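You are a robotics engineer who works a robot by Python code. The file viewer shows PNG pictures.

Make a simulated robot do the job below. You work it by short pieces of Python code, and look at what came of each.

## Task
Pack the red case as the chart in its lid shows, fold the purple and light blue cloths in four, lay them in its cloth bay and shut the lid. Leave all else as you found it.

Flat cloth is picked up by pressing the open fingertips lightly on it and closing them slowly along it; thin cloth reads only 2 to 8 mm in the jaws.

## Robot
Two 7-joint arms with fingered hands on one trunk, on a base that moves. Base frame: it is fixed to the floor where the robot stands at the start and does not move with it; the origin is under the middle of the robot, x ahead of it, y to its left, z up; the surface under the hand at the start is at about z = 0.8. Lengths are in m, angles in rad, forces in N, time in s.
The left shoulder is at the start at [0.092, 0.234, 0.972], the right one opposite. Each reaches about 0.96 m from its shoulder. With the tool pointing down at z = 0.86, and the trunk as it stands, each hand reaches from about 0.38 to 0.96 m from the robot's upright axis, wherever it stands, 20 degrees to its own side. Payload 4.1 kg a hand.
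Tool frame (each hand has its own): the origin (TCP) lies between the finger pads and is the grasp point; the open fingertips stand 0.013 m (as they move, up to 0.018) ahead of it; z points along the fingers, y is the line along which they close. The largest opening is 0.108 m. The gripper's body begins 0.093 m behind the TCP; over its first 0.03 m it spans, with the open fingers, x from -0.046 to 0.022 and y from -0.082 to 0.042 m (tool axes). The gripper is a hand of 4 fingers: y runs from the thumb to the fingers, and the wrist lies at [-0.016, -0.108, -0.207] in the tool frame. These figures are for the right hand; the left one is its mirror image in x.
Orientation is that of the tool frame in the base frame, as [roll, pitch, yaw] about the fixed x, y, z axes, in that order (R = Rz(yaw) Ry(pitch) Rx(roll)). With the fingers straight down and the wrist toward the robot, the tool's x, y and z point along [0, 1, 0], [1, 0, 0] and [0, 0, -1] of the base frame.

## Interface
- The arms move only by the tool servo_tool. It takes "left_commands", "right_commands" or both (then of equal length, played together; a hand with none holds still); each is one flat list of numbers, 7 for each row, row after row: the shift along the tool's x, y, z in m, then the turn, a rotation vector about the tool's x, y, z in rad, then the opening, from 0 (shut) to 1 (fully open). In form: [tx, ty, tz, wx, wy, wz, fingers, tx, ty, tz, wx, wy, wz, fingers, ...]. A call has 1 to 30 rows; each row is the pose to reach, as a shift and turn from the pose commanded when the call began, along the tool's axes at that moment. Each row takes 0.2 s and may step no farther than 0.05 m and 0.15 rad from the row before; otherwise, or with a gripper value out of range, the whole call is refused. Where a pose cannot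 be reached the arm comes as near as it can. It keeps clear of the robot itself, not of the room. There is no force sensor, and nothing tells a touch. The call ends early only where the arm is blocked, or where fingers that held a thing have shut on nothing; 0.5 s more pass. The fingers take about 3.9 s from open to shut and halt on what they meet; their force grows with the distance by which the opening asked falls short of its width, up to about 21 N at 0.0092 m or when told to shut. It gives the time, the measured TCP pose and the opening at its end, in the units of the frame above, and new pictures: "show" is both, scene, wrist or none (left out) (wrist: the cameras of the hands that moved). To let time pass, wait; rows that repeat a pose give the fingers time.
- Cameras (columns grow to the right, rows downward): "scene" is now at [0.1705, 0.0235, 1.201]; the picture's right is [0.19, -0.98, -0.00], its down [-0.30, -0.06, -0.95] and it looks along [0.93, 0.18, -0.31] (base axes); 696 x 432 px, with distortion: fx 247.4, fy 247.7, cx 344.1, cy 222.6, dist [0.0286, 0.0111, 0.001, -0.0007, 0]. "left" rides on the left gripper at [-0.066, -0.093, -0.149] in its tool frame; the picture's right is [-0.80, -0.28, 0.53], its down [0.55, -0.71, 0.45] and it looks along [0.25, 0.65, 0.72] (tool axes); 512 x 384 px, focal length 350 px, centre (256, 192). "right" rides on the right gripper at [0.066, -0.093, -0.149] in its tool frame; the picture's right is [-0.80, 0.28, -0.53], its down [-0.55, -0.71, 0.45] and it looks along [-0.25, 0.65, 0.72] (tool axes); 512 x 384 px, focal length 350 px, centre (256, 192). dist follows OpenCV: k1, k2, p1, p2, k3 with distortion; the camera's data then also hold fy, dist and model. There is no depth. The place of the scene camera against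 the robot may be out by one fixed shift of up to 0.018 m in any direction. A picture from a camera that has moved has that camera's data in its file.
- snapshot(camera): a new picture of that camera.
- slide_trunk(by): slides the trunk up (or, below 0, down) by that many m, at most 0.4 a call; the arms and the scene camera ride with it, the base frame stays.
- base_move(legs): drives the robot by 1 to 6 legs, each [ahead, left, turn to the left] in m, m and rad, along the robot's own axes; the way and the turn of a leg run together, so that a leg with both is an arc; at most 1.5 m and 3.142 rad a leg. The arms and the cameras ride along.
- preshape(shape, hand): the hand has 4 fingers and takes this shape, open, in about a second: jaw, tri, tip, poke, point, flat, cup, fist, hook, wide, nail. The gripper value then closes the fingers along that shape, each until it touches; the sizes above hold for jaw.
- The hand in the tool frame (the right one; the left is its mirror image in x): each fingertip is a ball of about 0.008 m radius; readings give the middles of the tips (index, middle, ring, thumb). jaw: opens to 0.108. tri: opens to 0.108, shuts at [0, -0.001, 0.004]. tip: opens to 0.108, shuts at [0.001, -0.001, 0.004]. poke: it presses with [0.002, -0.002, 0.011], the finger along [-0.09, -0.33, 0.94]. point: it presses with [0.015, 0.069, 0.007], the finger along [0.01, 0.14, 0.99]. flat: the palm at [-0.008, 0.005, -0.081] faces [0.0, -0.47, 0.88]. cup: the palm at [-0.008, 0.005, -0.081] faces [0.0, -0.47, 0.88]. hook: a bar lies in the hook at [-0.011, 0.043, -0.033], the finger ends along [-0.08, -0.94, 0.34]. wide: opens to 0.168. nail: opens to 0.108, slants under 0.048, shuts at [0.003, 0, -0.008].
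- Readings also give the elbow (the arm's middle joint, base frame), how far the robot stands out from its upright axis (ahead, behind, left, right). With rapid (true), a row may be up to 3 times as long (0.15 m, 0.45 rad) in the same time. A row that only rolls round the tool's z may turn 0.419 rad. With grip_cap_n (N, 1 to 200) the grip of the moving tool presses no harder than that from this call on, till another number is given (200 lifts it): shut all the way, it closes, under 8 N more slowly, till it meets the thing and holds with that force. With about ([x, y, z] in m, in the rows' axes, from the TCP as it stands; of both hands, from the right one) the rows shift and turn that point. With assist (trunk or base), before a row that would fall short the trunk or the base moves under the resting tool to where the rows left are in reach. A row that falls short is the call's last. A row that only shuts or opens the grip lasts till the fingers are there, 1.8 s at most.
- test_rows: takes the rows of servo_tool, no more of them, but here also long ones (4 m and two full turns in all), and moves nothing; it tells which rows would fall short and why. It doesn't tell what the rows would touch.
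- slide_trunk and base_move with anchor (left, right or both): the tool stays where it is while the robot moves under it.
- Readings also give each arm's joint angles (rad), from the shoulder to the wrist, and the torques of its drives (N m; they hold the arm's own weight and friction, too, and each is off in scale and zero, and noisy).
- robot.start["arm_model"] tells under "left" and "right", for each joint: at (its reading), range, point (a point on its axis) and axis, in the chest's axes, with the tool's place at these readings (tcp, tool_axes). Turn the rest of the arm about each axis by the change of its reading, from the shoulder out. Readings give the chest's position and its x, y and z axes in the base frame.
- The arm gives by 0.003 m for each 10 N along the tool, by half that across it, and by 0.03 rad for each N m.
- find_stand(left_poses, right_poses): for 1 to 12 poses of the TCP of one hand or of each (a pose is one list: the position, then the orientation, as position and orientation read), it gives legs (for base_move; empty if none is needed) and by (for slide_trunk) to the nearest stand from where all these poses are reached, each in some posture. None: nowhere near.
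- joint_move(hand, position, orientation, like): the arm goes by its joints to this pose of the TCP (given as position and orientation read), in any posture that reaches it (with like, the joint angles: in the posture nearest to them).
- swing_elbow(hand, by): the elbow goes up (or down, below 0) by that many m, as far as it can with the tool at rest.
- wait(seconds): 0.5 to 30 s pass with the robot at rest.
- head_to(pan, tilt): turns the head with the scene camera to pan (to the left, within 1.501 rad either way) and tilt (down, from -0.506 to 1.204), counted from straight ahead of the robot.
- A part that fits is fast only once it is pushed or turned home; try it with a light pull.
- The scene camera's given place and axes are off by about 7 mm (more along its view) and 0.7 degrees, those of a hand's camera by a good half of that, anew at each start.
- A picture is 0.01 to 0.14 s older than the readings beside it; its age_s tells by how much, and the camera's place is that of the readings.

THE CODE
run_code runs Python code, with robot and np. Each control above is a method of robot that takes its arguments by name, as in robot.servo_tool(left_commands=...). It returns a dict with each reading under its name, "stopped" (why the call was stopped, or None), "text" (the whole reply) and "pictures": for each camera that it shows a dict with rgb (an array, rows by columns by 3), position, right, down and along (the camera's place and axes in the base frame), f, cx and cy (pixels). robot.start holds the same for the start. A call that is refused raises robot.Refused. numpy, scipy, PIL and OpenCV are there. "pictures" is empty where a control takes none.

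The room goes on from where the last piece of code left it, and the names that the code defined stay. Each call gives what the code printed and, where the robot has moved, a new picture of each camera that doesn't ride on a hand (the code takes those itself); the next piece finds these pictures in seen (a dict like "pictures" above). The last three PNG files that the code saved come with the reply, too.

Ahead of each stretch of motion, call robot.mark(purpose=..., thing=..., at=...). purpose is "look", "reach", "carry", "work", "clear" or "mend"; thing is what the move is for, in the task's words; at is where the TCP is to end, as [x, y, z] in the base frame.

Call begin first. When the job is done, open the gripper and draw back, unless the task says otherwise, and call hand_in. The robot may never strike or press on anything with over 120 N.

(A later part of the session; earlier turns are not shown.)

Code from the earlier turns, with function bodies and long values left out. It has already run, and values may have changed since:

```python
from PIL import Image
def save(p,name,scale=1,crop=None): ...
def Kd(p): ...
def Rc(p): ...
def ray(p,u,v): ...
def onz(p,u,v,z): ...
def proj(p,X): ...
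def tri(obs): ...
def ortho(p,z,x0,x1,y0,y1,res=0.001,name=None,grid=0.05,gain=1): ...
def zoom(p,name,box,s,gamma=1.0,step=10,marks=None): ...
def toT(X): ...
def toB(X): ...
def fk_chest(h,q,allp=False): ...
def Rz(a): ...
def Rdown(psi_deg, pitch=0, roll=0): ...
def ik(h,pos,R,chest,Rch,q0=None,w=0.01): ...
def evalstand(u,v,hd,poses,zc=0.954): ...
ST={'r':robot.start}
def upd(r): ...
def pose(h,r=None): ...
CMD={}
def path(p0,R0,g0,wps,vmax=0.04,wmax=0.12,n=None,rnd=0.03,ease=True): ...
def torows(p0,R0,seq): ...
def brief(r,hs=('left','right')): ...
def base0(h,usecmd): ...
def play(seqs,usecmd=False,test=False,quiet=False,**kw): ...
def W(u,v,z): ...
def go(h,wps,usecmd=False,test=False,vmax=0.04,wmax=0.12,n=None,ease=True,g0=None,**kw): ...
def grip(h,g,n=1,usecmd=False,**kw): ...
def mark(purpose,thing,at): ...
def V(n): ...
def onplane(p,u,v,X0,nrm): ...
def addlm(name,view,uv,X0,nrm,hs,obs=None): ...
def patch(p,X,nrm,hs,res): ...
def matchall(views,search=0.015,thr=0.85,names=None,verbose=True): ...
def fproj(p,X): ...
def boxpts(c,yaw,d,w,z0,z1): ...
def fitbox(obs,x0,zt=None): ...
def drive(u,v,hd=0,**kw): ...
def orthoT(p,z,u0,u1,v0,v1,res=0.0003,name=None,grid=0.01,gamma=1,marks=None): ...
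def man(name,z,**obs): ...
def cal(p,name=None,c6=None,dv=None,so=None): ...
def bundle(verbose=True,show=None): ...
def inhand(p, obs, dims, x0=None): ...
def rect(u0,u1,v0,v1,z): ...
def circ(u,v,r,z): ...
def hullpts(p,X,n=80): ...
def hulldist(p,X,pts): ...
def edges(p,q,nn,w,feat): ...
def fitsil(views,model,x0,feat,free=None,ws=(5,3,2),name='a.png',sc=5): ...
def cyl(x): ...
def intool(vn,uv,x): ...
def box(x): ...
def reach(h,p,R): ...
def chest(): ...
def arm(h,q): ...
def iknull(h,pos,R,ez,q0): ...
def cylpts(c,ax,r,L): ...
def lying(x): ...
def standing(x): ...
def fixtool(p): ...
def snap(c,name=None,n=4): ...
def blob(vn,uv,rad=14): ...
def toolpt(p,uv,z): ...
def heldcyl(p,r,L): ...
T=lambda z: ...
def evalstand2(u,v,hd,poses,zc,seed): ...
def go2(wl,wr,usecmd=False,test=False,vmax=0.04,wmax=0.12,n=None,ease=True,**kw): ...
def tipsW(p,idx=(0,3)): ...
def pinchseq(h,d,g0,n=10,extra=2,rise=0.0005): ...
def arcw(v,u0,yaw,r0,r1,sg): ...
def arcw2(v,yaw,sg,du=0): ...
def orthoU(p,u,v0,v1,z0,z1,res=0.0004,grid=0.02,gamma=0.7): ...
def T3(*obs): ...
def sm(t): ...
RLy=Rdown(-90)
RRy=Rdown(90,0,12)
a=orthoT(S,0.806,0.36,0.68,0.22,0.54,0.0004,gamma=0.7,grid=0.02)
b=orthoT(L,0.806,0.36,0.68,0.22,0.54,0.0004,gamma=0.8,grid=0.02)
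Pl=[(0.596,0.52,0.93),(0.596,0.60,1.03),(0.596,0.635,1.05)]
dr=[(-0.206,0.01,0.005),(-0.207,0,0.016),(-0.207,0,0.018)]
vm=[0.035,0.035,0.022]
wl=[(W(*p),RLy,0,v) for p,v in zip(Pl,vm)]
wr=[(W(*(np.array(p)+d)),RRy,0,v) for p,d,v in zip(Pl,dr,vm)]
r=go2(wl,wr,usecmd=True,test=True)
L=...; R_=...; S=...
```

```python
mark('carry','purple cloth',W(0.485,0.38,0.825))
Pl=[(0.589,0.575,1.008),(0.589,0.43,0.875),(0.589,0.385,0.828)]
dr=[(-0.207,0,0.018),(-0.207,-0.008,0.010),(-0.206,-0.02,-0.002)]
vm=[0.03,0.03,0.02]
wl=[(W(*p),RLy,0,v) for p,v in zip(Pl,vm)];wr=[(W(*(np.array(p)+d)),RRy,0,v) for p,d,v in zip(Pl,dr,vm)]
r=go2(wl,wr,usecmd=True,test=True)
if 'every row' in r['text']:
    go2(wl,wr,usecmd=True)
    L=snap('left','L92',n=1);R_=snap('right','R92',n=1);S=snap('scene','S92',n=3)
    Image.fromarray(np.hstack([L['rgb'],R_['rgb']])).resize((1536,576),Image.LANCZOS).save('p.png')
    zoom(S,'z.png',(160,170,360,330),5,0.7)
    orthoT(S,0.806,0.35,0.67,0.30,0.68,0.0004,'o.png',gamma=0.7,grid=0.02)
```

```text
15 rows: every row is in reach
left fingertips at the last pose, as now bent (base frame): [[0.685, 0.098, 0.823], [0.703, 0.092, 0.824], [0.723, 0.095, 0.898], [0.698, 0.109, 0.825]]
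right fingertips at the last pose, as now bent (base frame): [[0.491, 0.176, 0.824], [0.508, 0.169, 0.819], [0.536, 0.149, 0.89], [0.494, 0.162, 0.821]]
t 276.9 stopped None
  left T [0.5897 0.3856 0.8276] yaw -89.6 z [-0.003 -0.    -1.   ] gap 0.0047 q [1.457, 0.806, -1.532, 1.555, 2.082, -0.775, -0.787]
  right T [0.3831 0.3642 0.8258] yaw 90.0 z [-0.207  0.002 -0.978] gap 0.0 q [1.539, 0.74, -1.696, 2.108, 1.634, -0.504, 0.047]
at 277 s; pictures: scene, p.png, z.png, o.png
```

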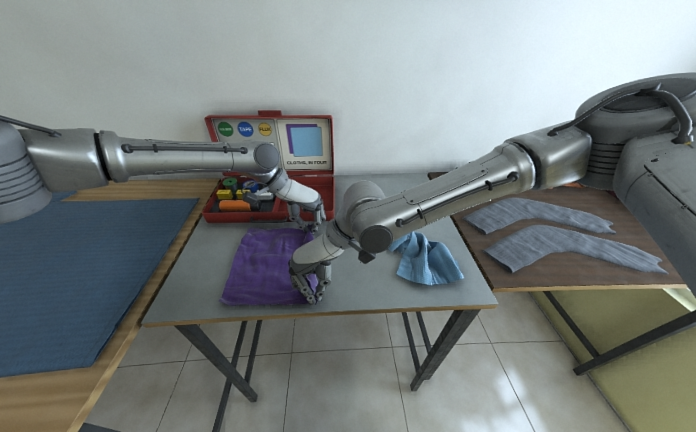

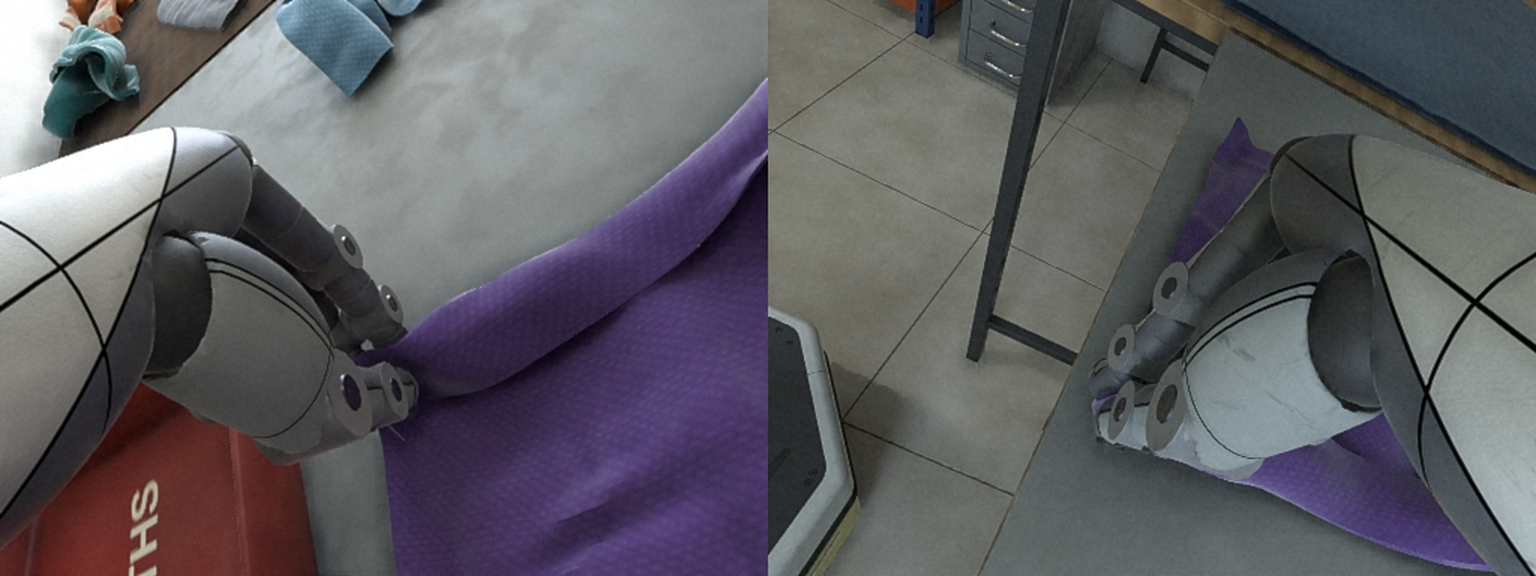

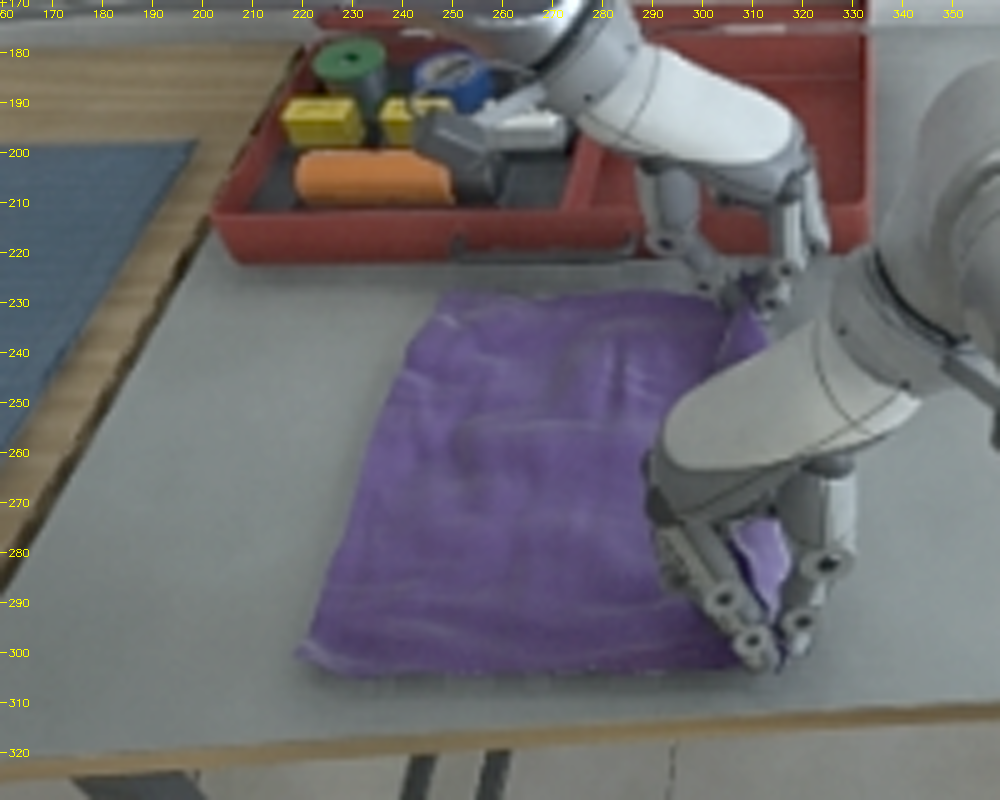

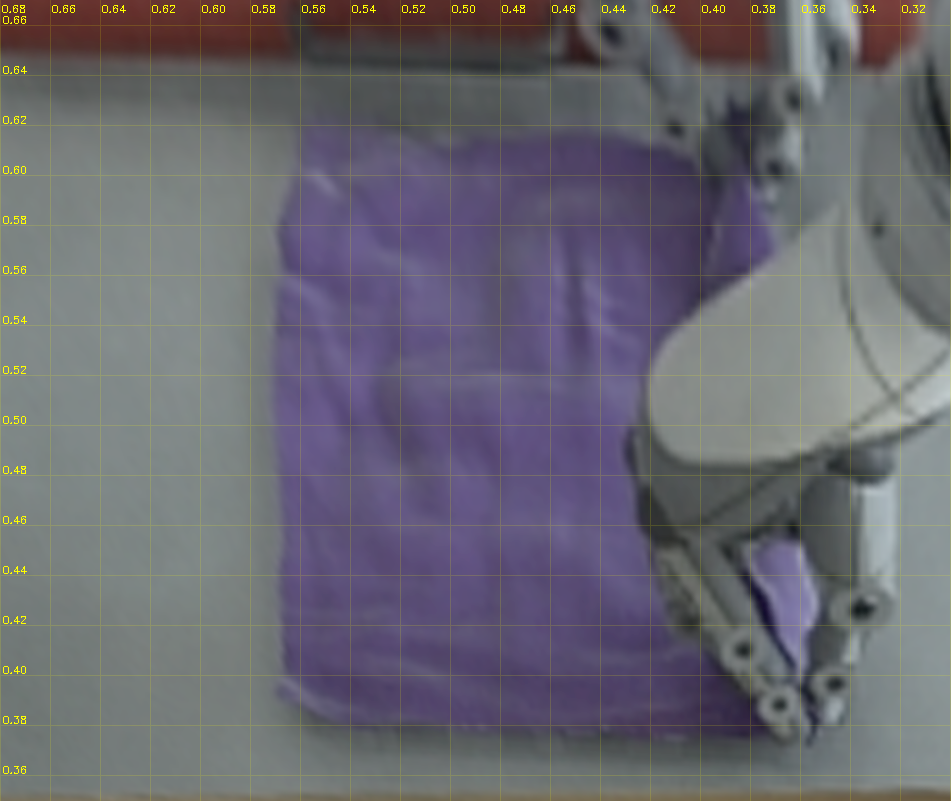

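```python
mark('clear','purple cloth',W(0.485,0.35,0.825))
pl0,_=CMD['left'];pr0,_=CMD['right']
n=7
sl=[(pl0+(W(0.587,0.362,0.826)-pl0)*k/n,RLy,0.05*k) for k in range(1,n+1)]
sr=[(pr0+(W(0.386,0.345,0.822)-pr0)*k/n,RRy,0.05*k) for k in range(1,n+1)]
play({'left':sl,'right':sr},usecmd=True)
L=snap('left','L93',n=1);R_=snap('right','R93',n=1);S=snap('scene','S93',n=3)
Image.fromarray(np.hstack([L['rgb'],R_['rgb']])).resize((1536,576),Image.LANCZOS).save('p.png')
zoom(S,'z.png',(200,190,360,330),6,0.7)
```

```text
t 278.8 stopped None
  left T [0.5883 0.3626 0.8249] yaw -89.6 z [-0.003  0.002 -1.   ] gap 0.0357 q [1.473, 0.763, -1.555, 1.548, 2.07, -0.745, -0.75]
  right T [0.3852 0.344  0.8217] yaw 90.0 z [-0.207  0.004 -0.978] gap 0.0329 q [1.518, 0.784, -1.696, 2.122, 1.655, -0.511, -0.009]
at 279 s; pictures: scene, p.png, z.png
```

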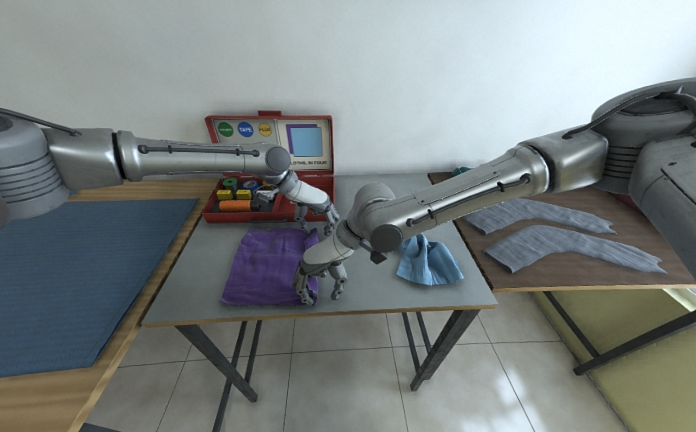

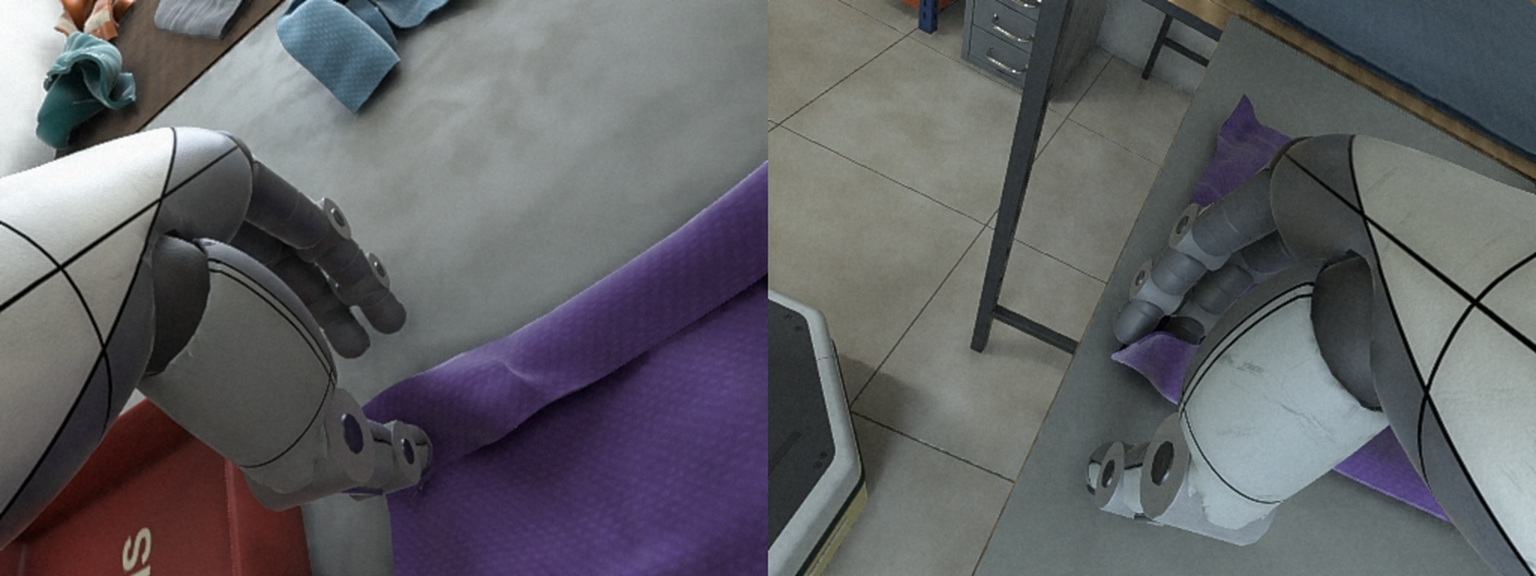

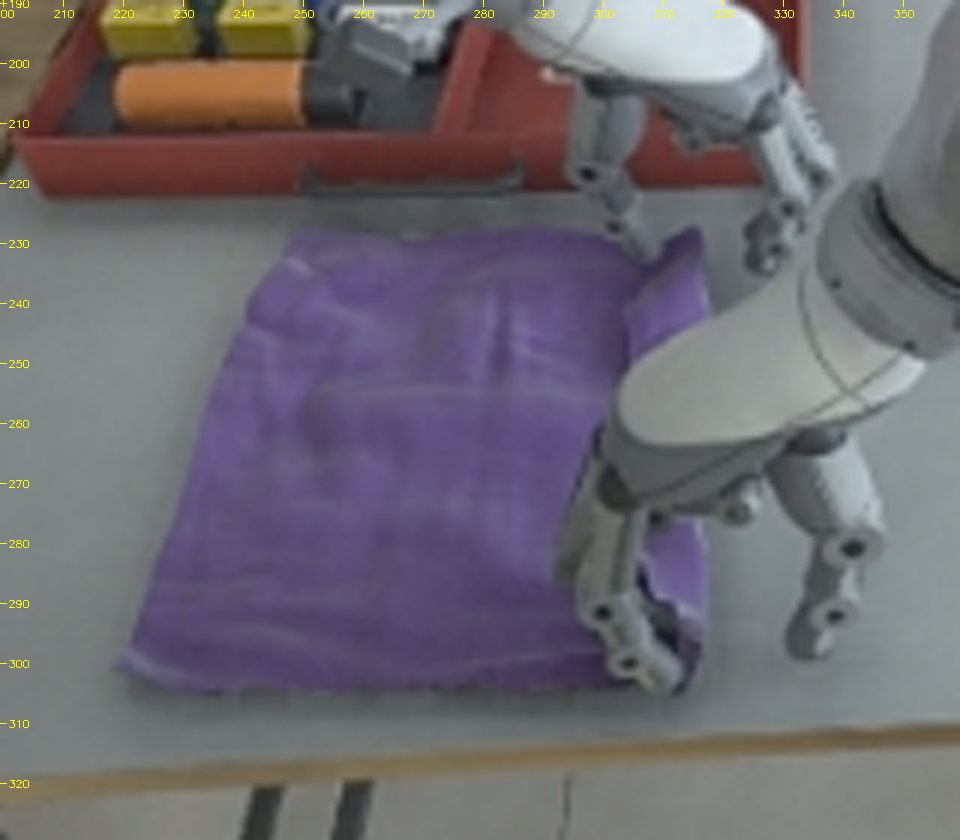

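```python
mark('work','purple cloth',W(0.485,0.30,0.82))
wl=[(W(0.587,0.364,0.8195),RLy,0.35,0.004),(W(0.587,0.325,0.8185),RLy,0.35,0.011)]
wr=[(W(0.389,0.337,0.821),RRy,0.35,0.005),(W(0.389,0.305,0.8185),RRy,0.35,0.009)]
go2(wl,wr,usecmd=True)
L=snap('left','L94',n=1);R_=snap('right','R94',n=1);S=snap('scene','S94',n=3)
Image.fromarray(np.hstack([L['rgb'],R_['rgb']])).resize((1536,576),Image.LANCZOS).save('p.png')
zoom(S,'z.png',(210,190,370,330),6,0.7)
```

```text
t 280.7 stopped None
  left T [0.588  0.3245 0.8178] yaw -89.6 z [-0.003  0.002 -1.   ] gap 0.0369 q [1.497, 0.684, -1.583, 1.515, 2.058, -0.709, -0.703]
  right T [0.3888 0.3039 0.8185] yaw 90.0 z [-0.207  0.004 -0.978] gap 0.0375 q [1.492, 0.876, -1.689, 2.147, 1.728, -0.531, -0.129]
at 281 s; pictures: scene, p.png, z.png
```

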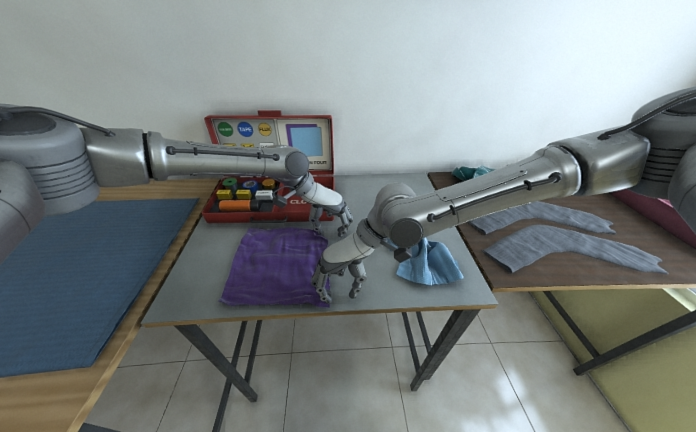

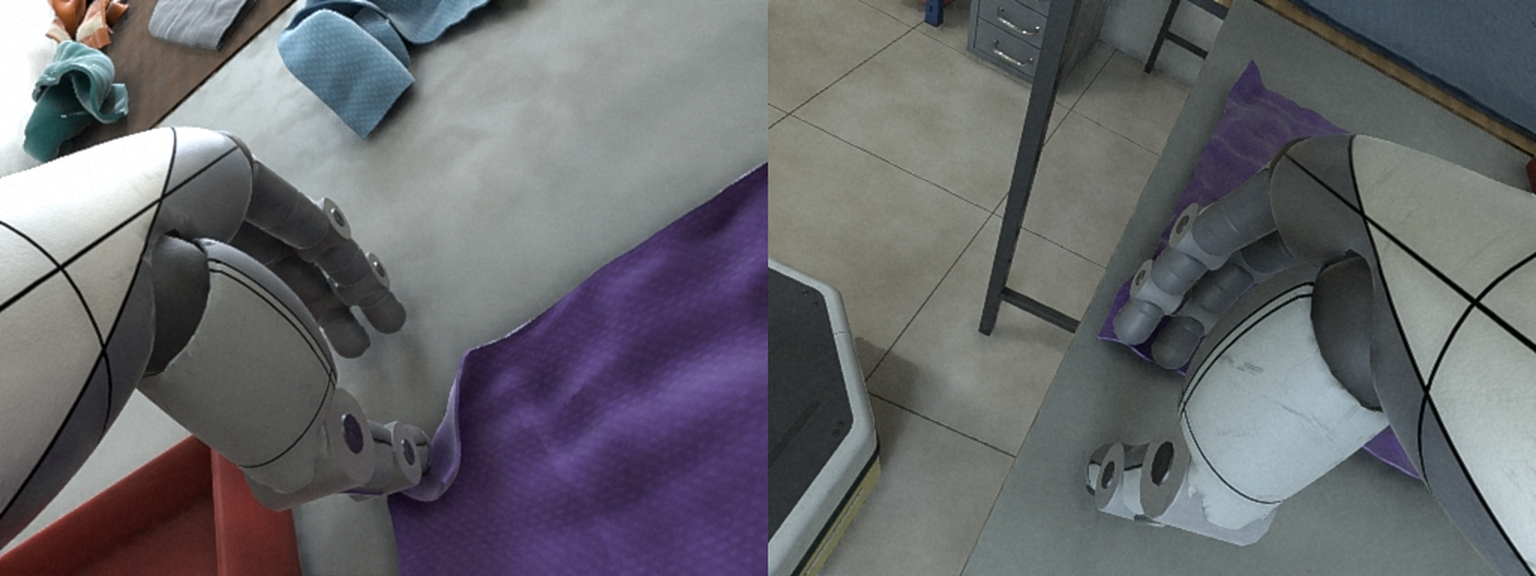

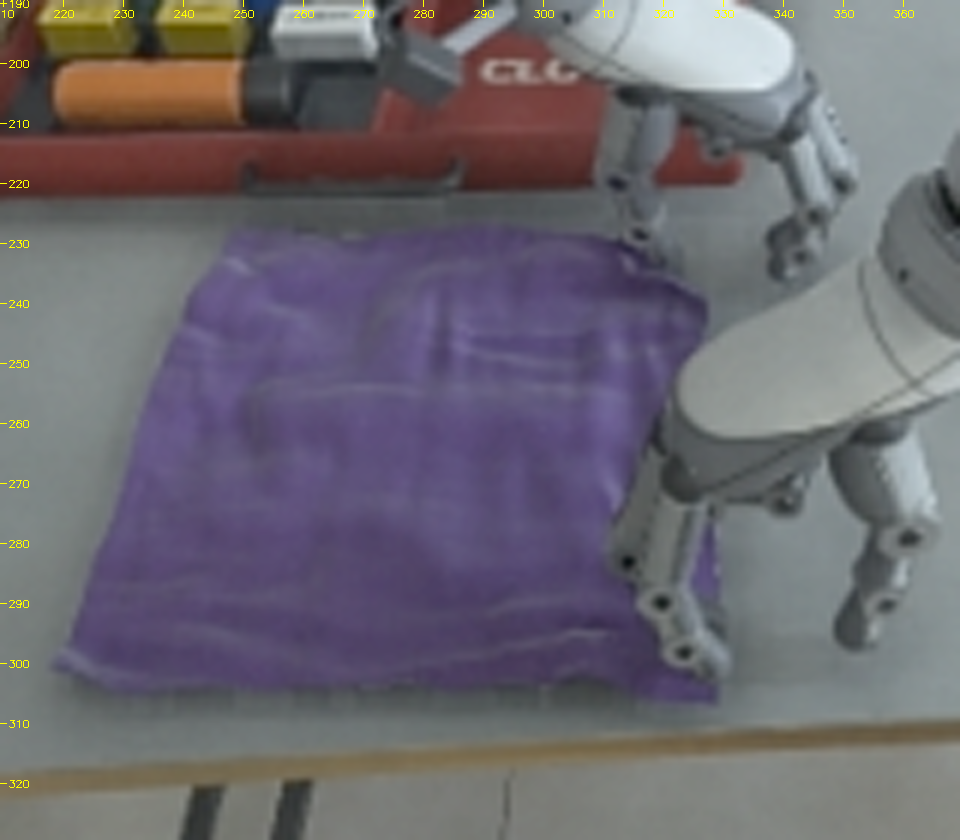

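```python
mark('reach','purple cloth',W(0.497,0.443,0.865))
RLy=Rdown(-90,0.3);RRy=Rdown(90)
wl=[(W(0.598,0.297,0.819),None,0.35,0.011),(W(0.598,0.295,0.85),None,0.38,0.02),(W(0.585,0.443,0.875),RLy,0.5,0.04)]
wr=[(W(0.389,0.295,0.822),None,0.35,0.004),(W(0.392,0.298,0.85),None,0.38,0.02),(W(0.41,0.443,0.875),RRy,0.5,0.04)]
go2(wl,wr,usecmd=True)
L=snap('left','L95');R_=snap('right','R95');S=snap('scene','S95')
kw=dict(gamma=0.75,grid=0.02)
ims=[orthoT(p,0.805,0.35,0.65,0.29,0.60,0.0005,**kw) for p in (S,L,R_)]
Image.fromarray(np.hstack(ims)).save('o.png')
zoom(S,'z.png',(210,190,370,330),6,0.7)
```

```text
t 283.2 stopped None
  left T [0.5853 0.4446 0.8744] yaw -89.6 z [-0.002 -0.002 -1.   ] gap 0.053 q [1.48, 0.951, -1.492, 1.613, 2.155, -0.864, -0.852]
  right T [0.4097 0.4431 0.8752] yaw 89.8 z [-0. -0. -1.] gap 0.0533 q [1.646, 0.6, -1.672, 2.065, 1.288, -0.55, 0.377]
at 283 s; pictures: scene, o.png, z.png
```

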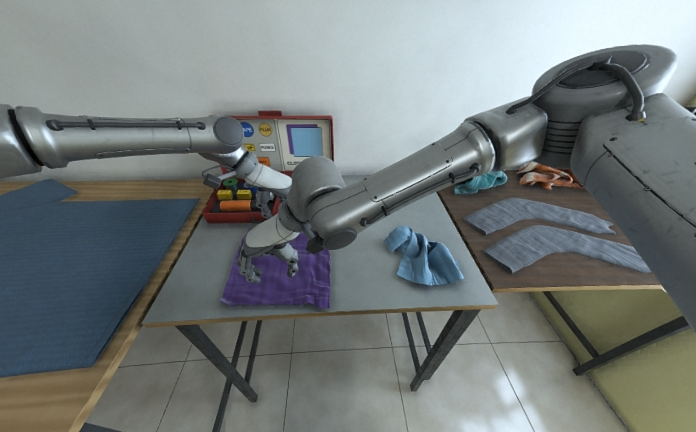

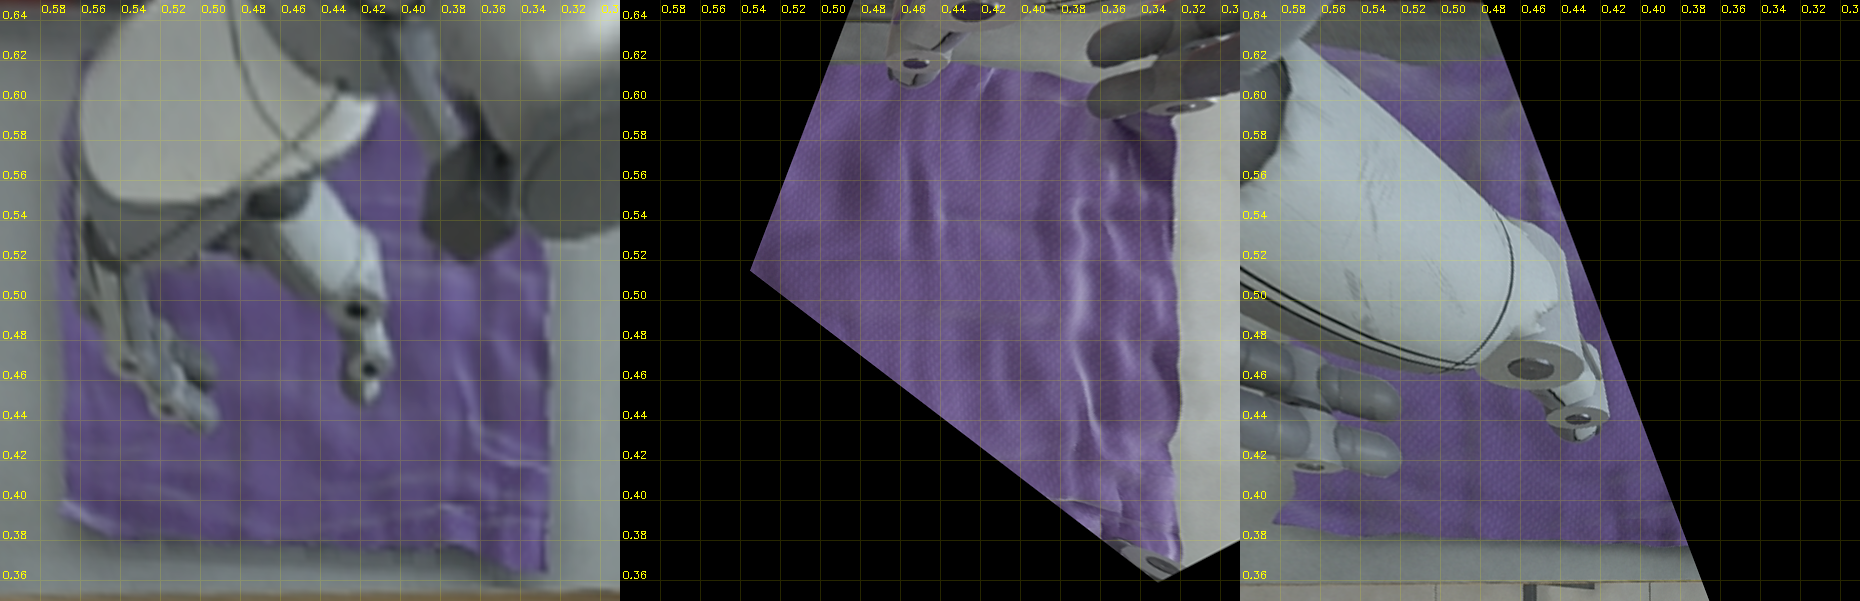

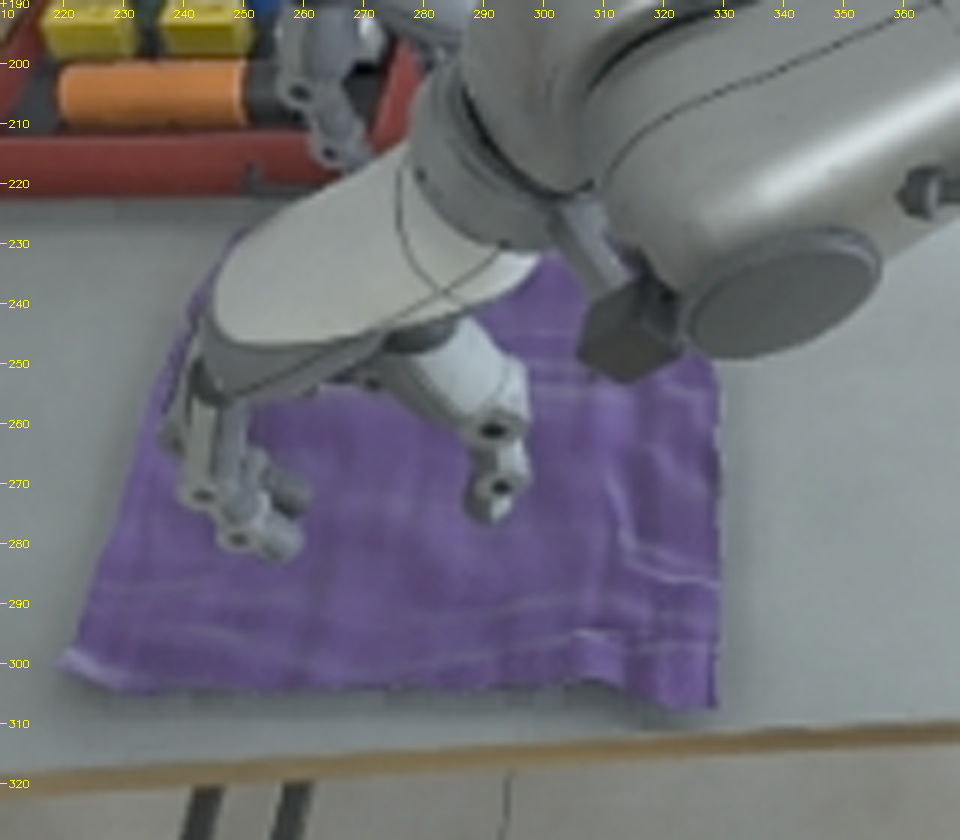

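```python
mark('work','purple cloth',W(0.497,0.445,0.925))
vc=0.4455
wl=[(W(0.585,vc,0.826),RLy,0.5,0.028),(W(0.585,vc,0.8115),RLy,0.5,0.009)]
wr=[(W(0.412,vc,0.826),RRy,0.5,0.028),(W(0.412,vc,0.8115),RRy,0.5,0.009)]
go2(wl,wr,usecmd=True)
play({'left':pinchseq('left',[0,0,0],0.5,10,2),'right':pinchseq('right',[0,0,0],0.5,10,2)},usecmd=True,grip_cap_n=11)
L1=snap('left','L96',n=1);R1=snap('right','R96',n=1)
gl,gr=ST['r']['left_finger_gap'],ST['r']['right_finger_gap']
wl=[(W(0.585,vc,0.83),None,0,0.01),(W(0.585,0.43,0.93),None,0,0.025)]
wr=[(W(0.412,vc,0.83),None,0,0.01),(W(0.412,0.43,0.93),None,0,0.025)]
if min(gl,gr)>0.002: go2(wl,wr,usecmd=True,grip_cap_n=8)
L=snap('left','L97',n=1);R_=snap('right','R97',n=1);S=snap('scene','S97',n=1)
Image.fromarray(np.vstack([np.hstack([L1['rgb'],R1['rgb']]),np.hstack([L['rgb'],R_['rgb']])])).resize((1536,1152),Image.LANCZOS).save('p.png')
zoom(S,'z.png',(200,170,360,330),6,0.7)
```

```text
t 284.7 stopped None
  left T [0.5854 0.4459 0.8132] yaw -89.7 z [-0.002 -0.007 -1.   ] gap 0.0533 q [1.398, 0.902, -1.52, 1.566, 2.129, -0.799, -0.915]
  right T [0.4112 0.4461 0.8131] yaw 89.8 z [ 0.002  0.004 -1.   ] gap 0.0539 q [1.522, 0.545, -1.707, 1.997, 1.141, -0.538, 0.394]
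t 287.8 stopped None
  left T [0.5853 0.4463 0.8124] yaw -89.6 z [-0.003 -0.004 -1.   ] gap 0.0087 q [1.4, 0.902, -1.522, 1.566, 2.129, -0.801, -0.911]
  right T [0.4115 0.4458 0.813 ] yaw 89.8 z [ 0.     0.004 -1.   ] gap 0.0065 q [1.522, 0.545, -1.707, 1.998, 1.145, -0.538, 0.393]
t 289.9 stopped None
  left T [0.5858 0.4309 0.9294] yaw -89.6 z [-0.003 -0.002 -1.   ] gap 0.0047 q [1.562, 0.963, -1.47, 1.621, 2.194, -0.92, -0.798]
  right T [0.4121 0.43   0.9301] yaw 89.8 z [ 0.     0.002 -1.   ] gap 0.0028 q [1.749, 0.675, -1.63, 2.105, 1.477, -0.562, 0.293]
at 290 s; pictures: scene, p.png, z.png
```

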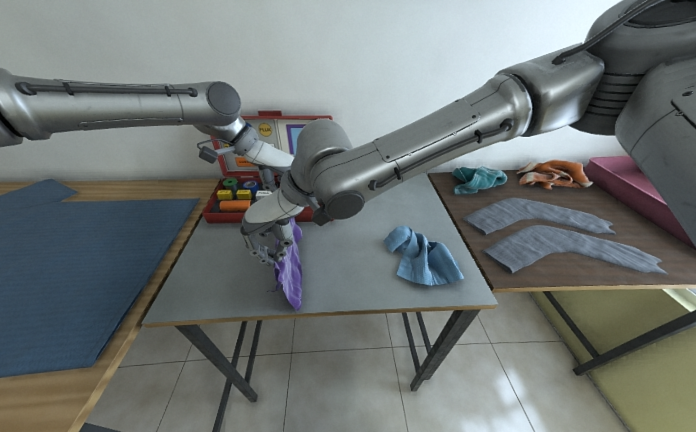

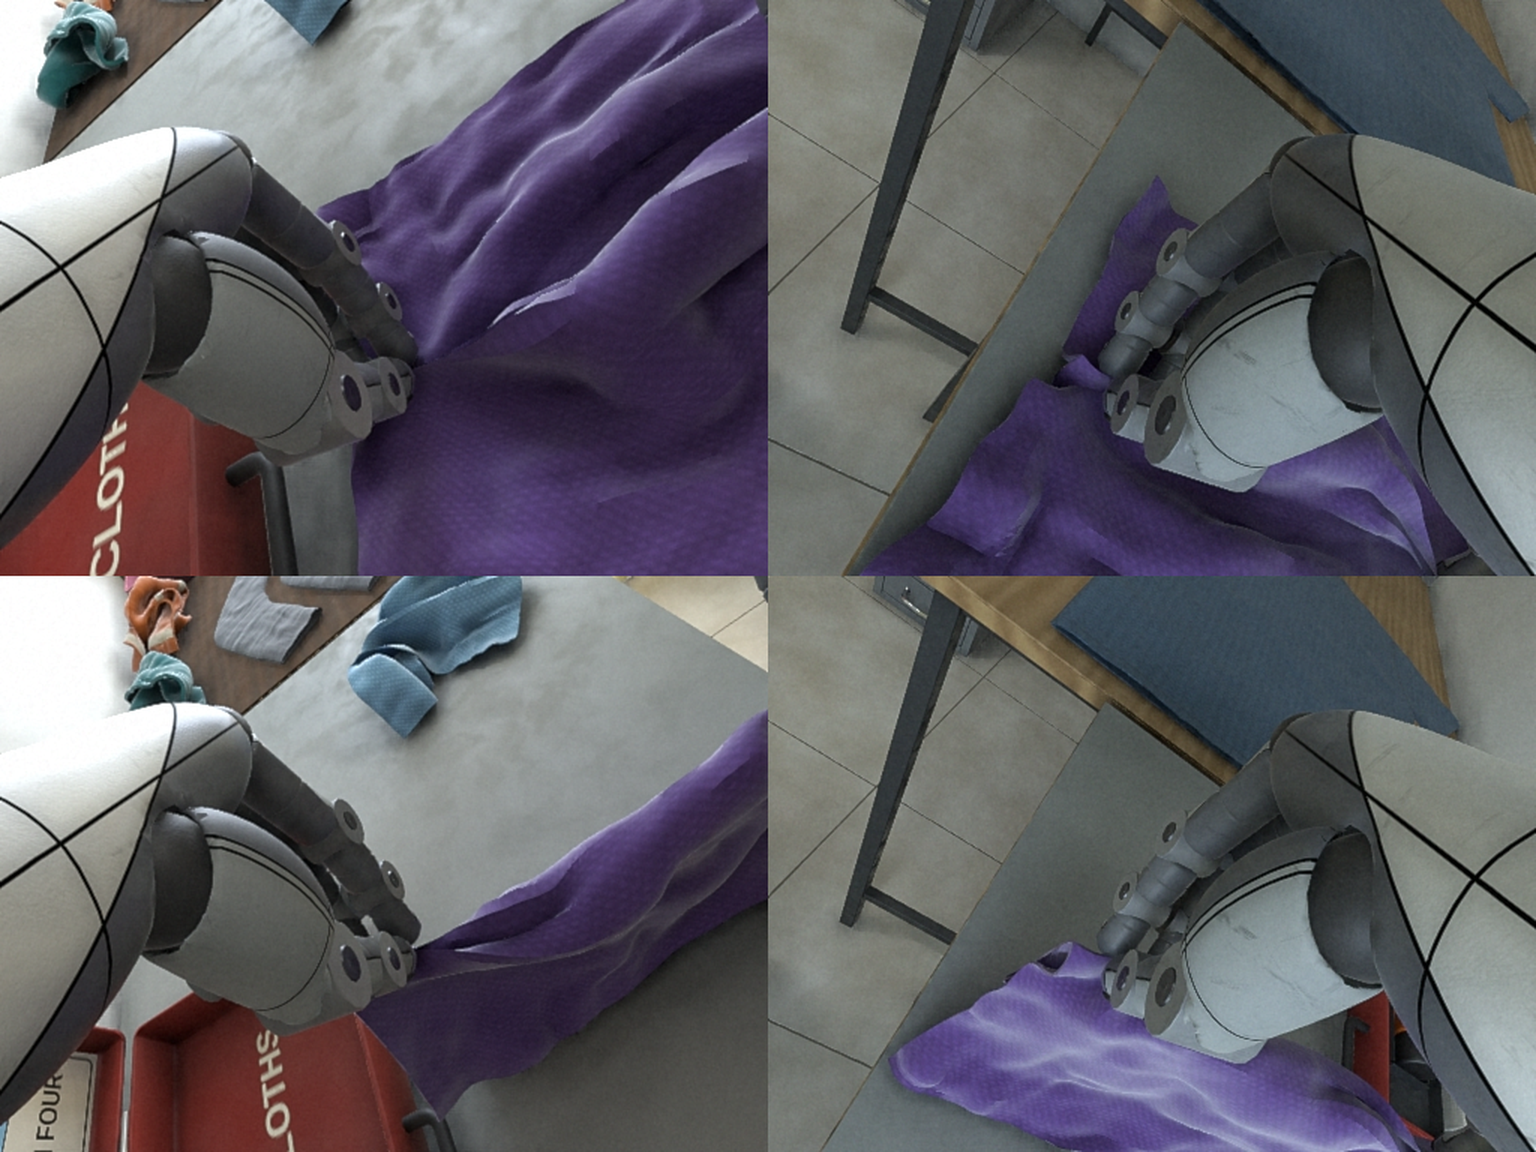

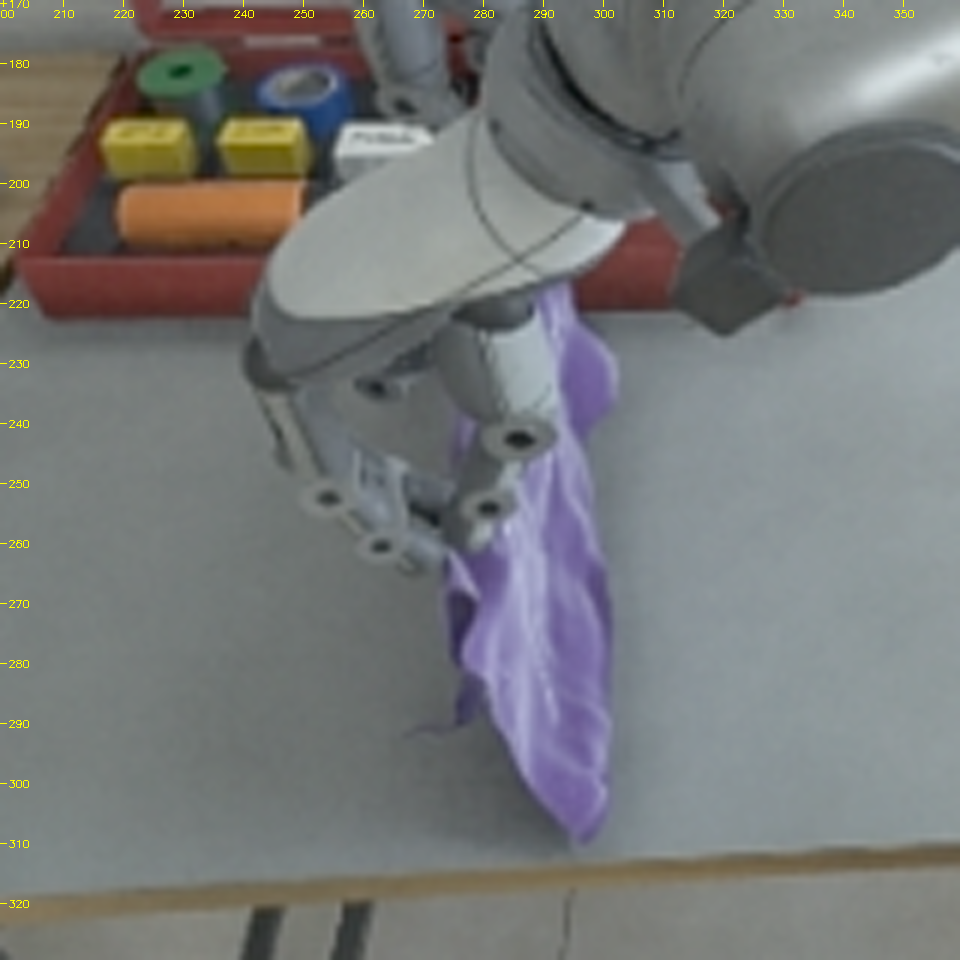

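```python
S=snap('scene','S97',n=5);L=snap('left','L97',n=1);R_=snap('right','R97',n=1)
zoom(S,'z.png',(250,205,320,320),9,0.7,step=5)
zoom(L,'l.png',(220,80,512,384),3.6,0.55)
zoom(R_,'r.png',(70,220,460,384),3.3,0.9)
```

```text
at 294 s; pictures: z.png, l.png, r.png
```

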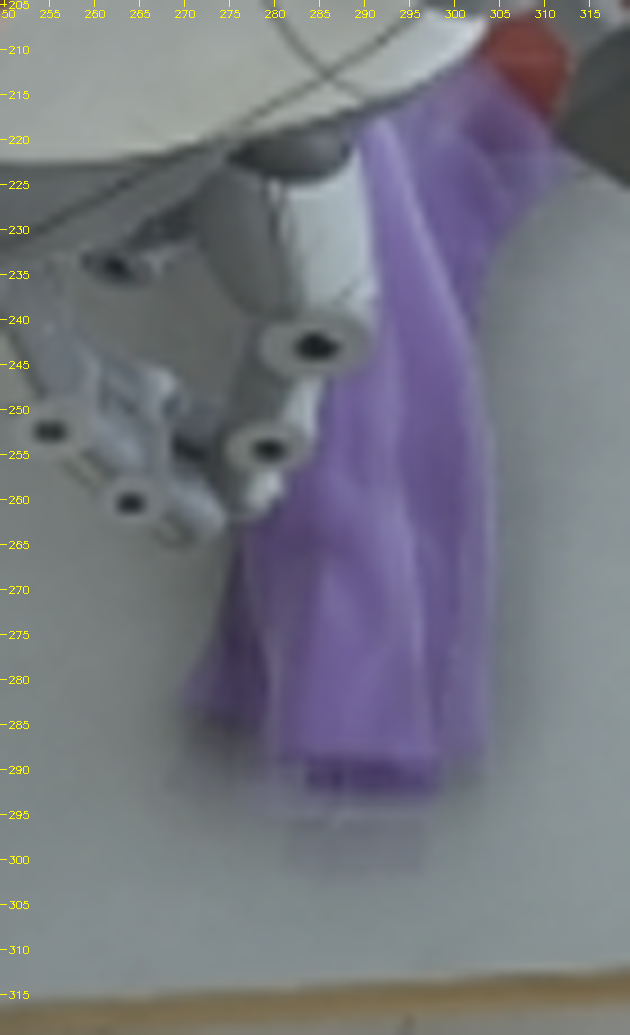

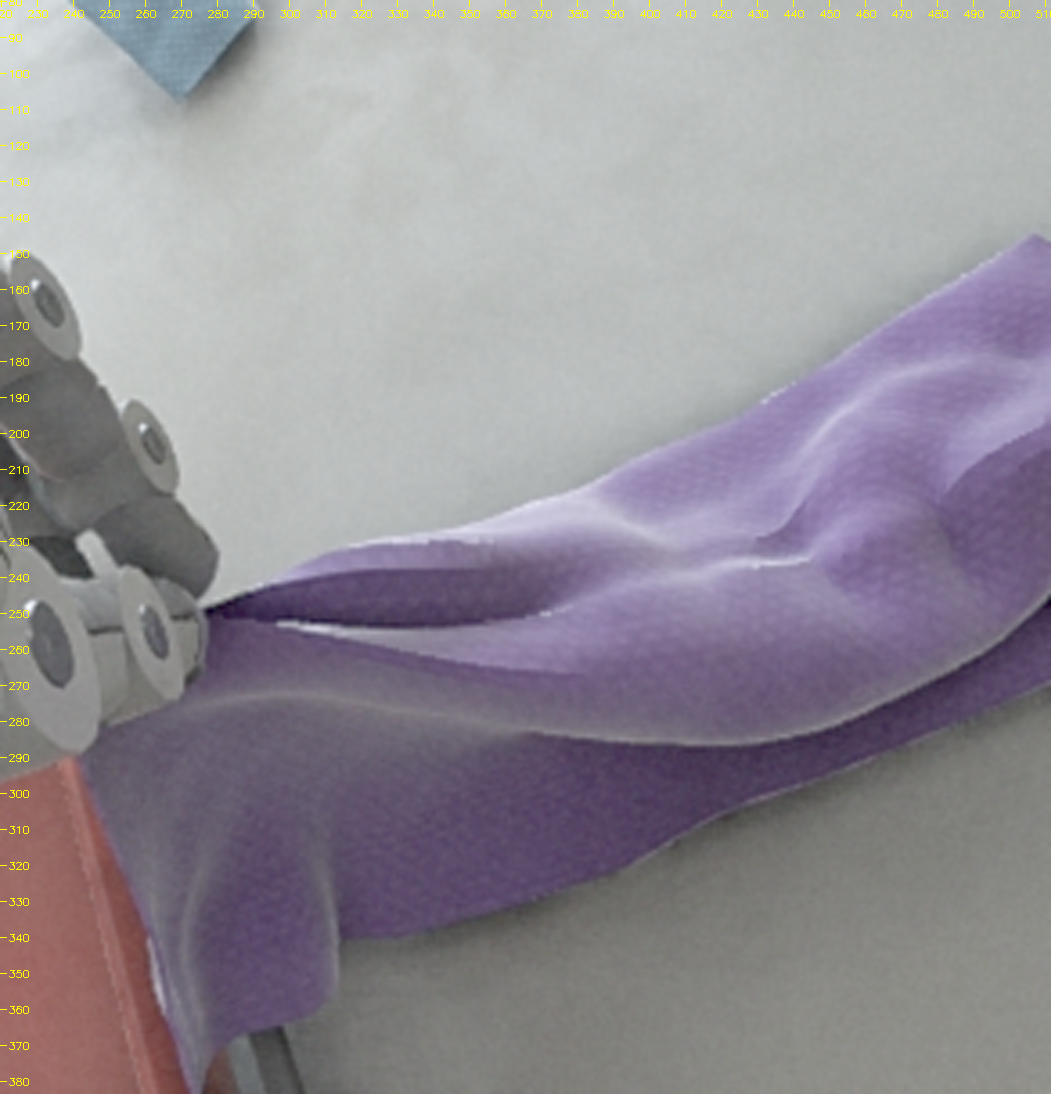

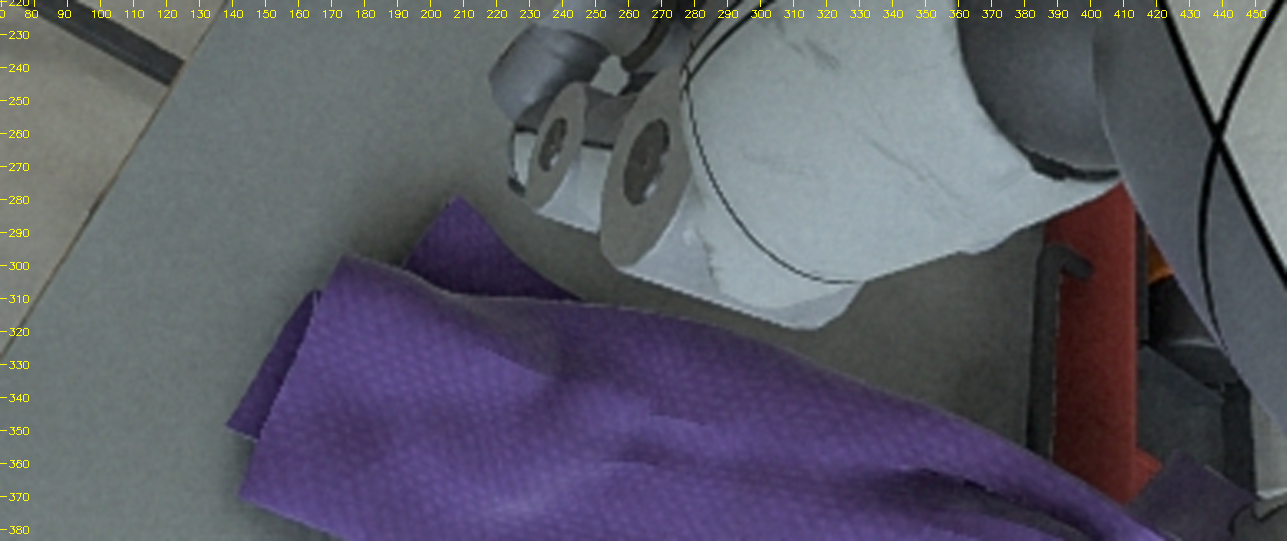

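```python
S=snap('scene','S98',n=3);L=snap('left','L98',n=1);R_=snap('right','R98',n=1)
zoom(S,'z.png',(240,190,340,320),8,0.7,step=5)
Image.fromarray(np.hstack([L['rgb'],R_['rgb']])).resize((1792,672),Image.LANCZOS).save('p.png')
L96=V('L96');R96=V('R96')
a=np.array(Image.fromarray(L96['rgb'][130:384,200:512]).resize((936,762),Image.LANCZOS));b=np.array(Image.fromarray(R96['rgb'][130:384,60:372]).resize((936,762),Image.LANCZOS))
Image.fromarray(((np.hstack([a,b])/255)**0.6*255).astype(np.uint8)).save('q.png')
```

```text
at 296 s; pictures: z.png, p.png, q.png
```

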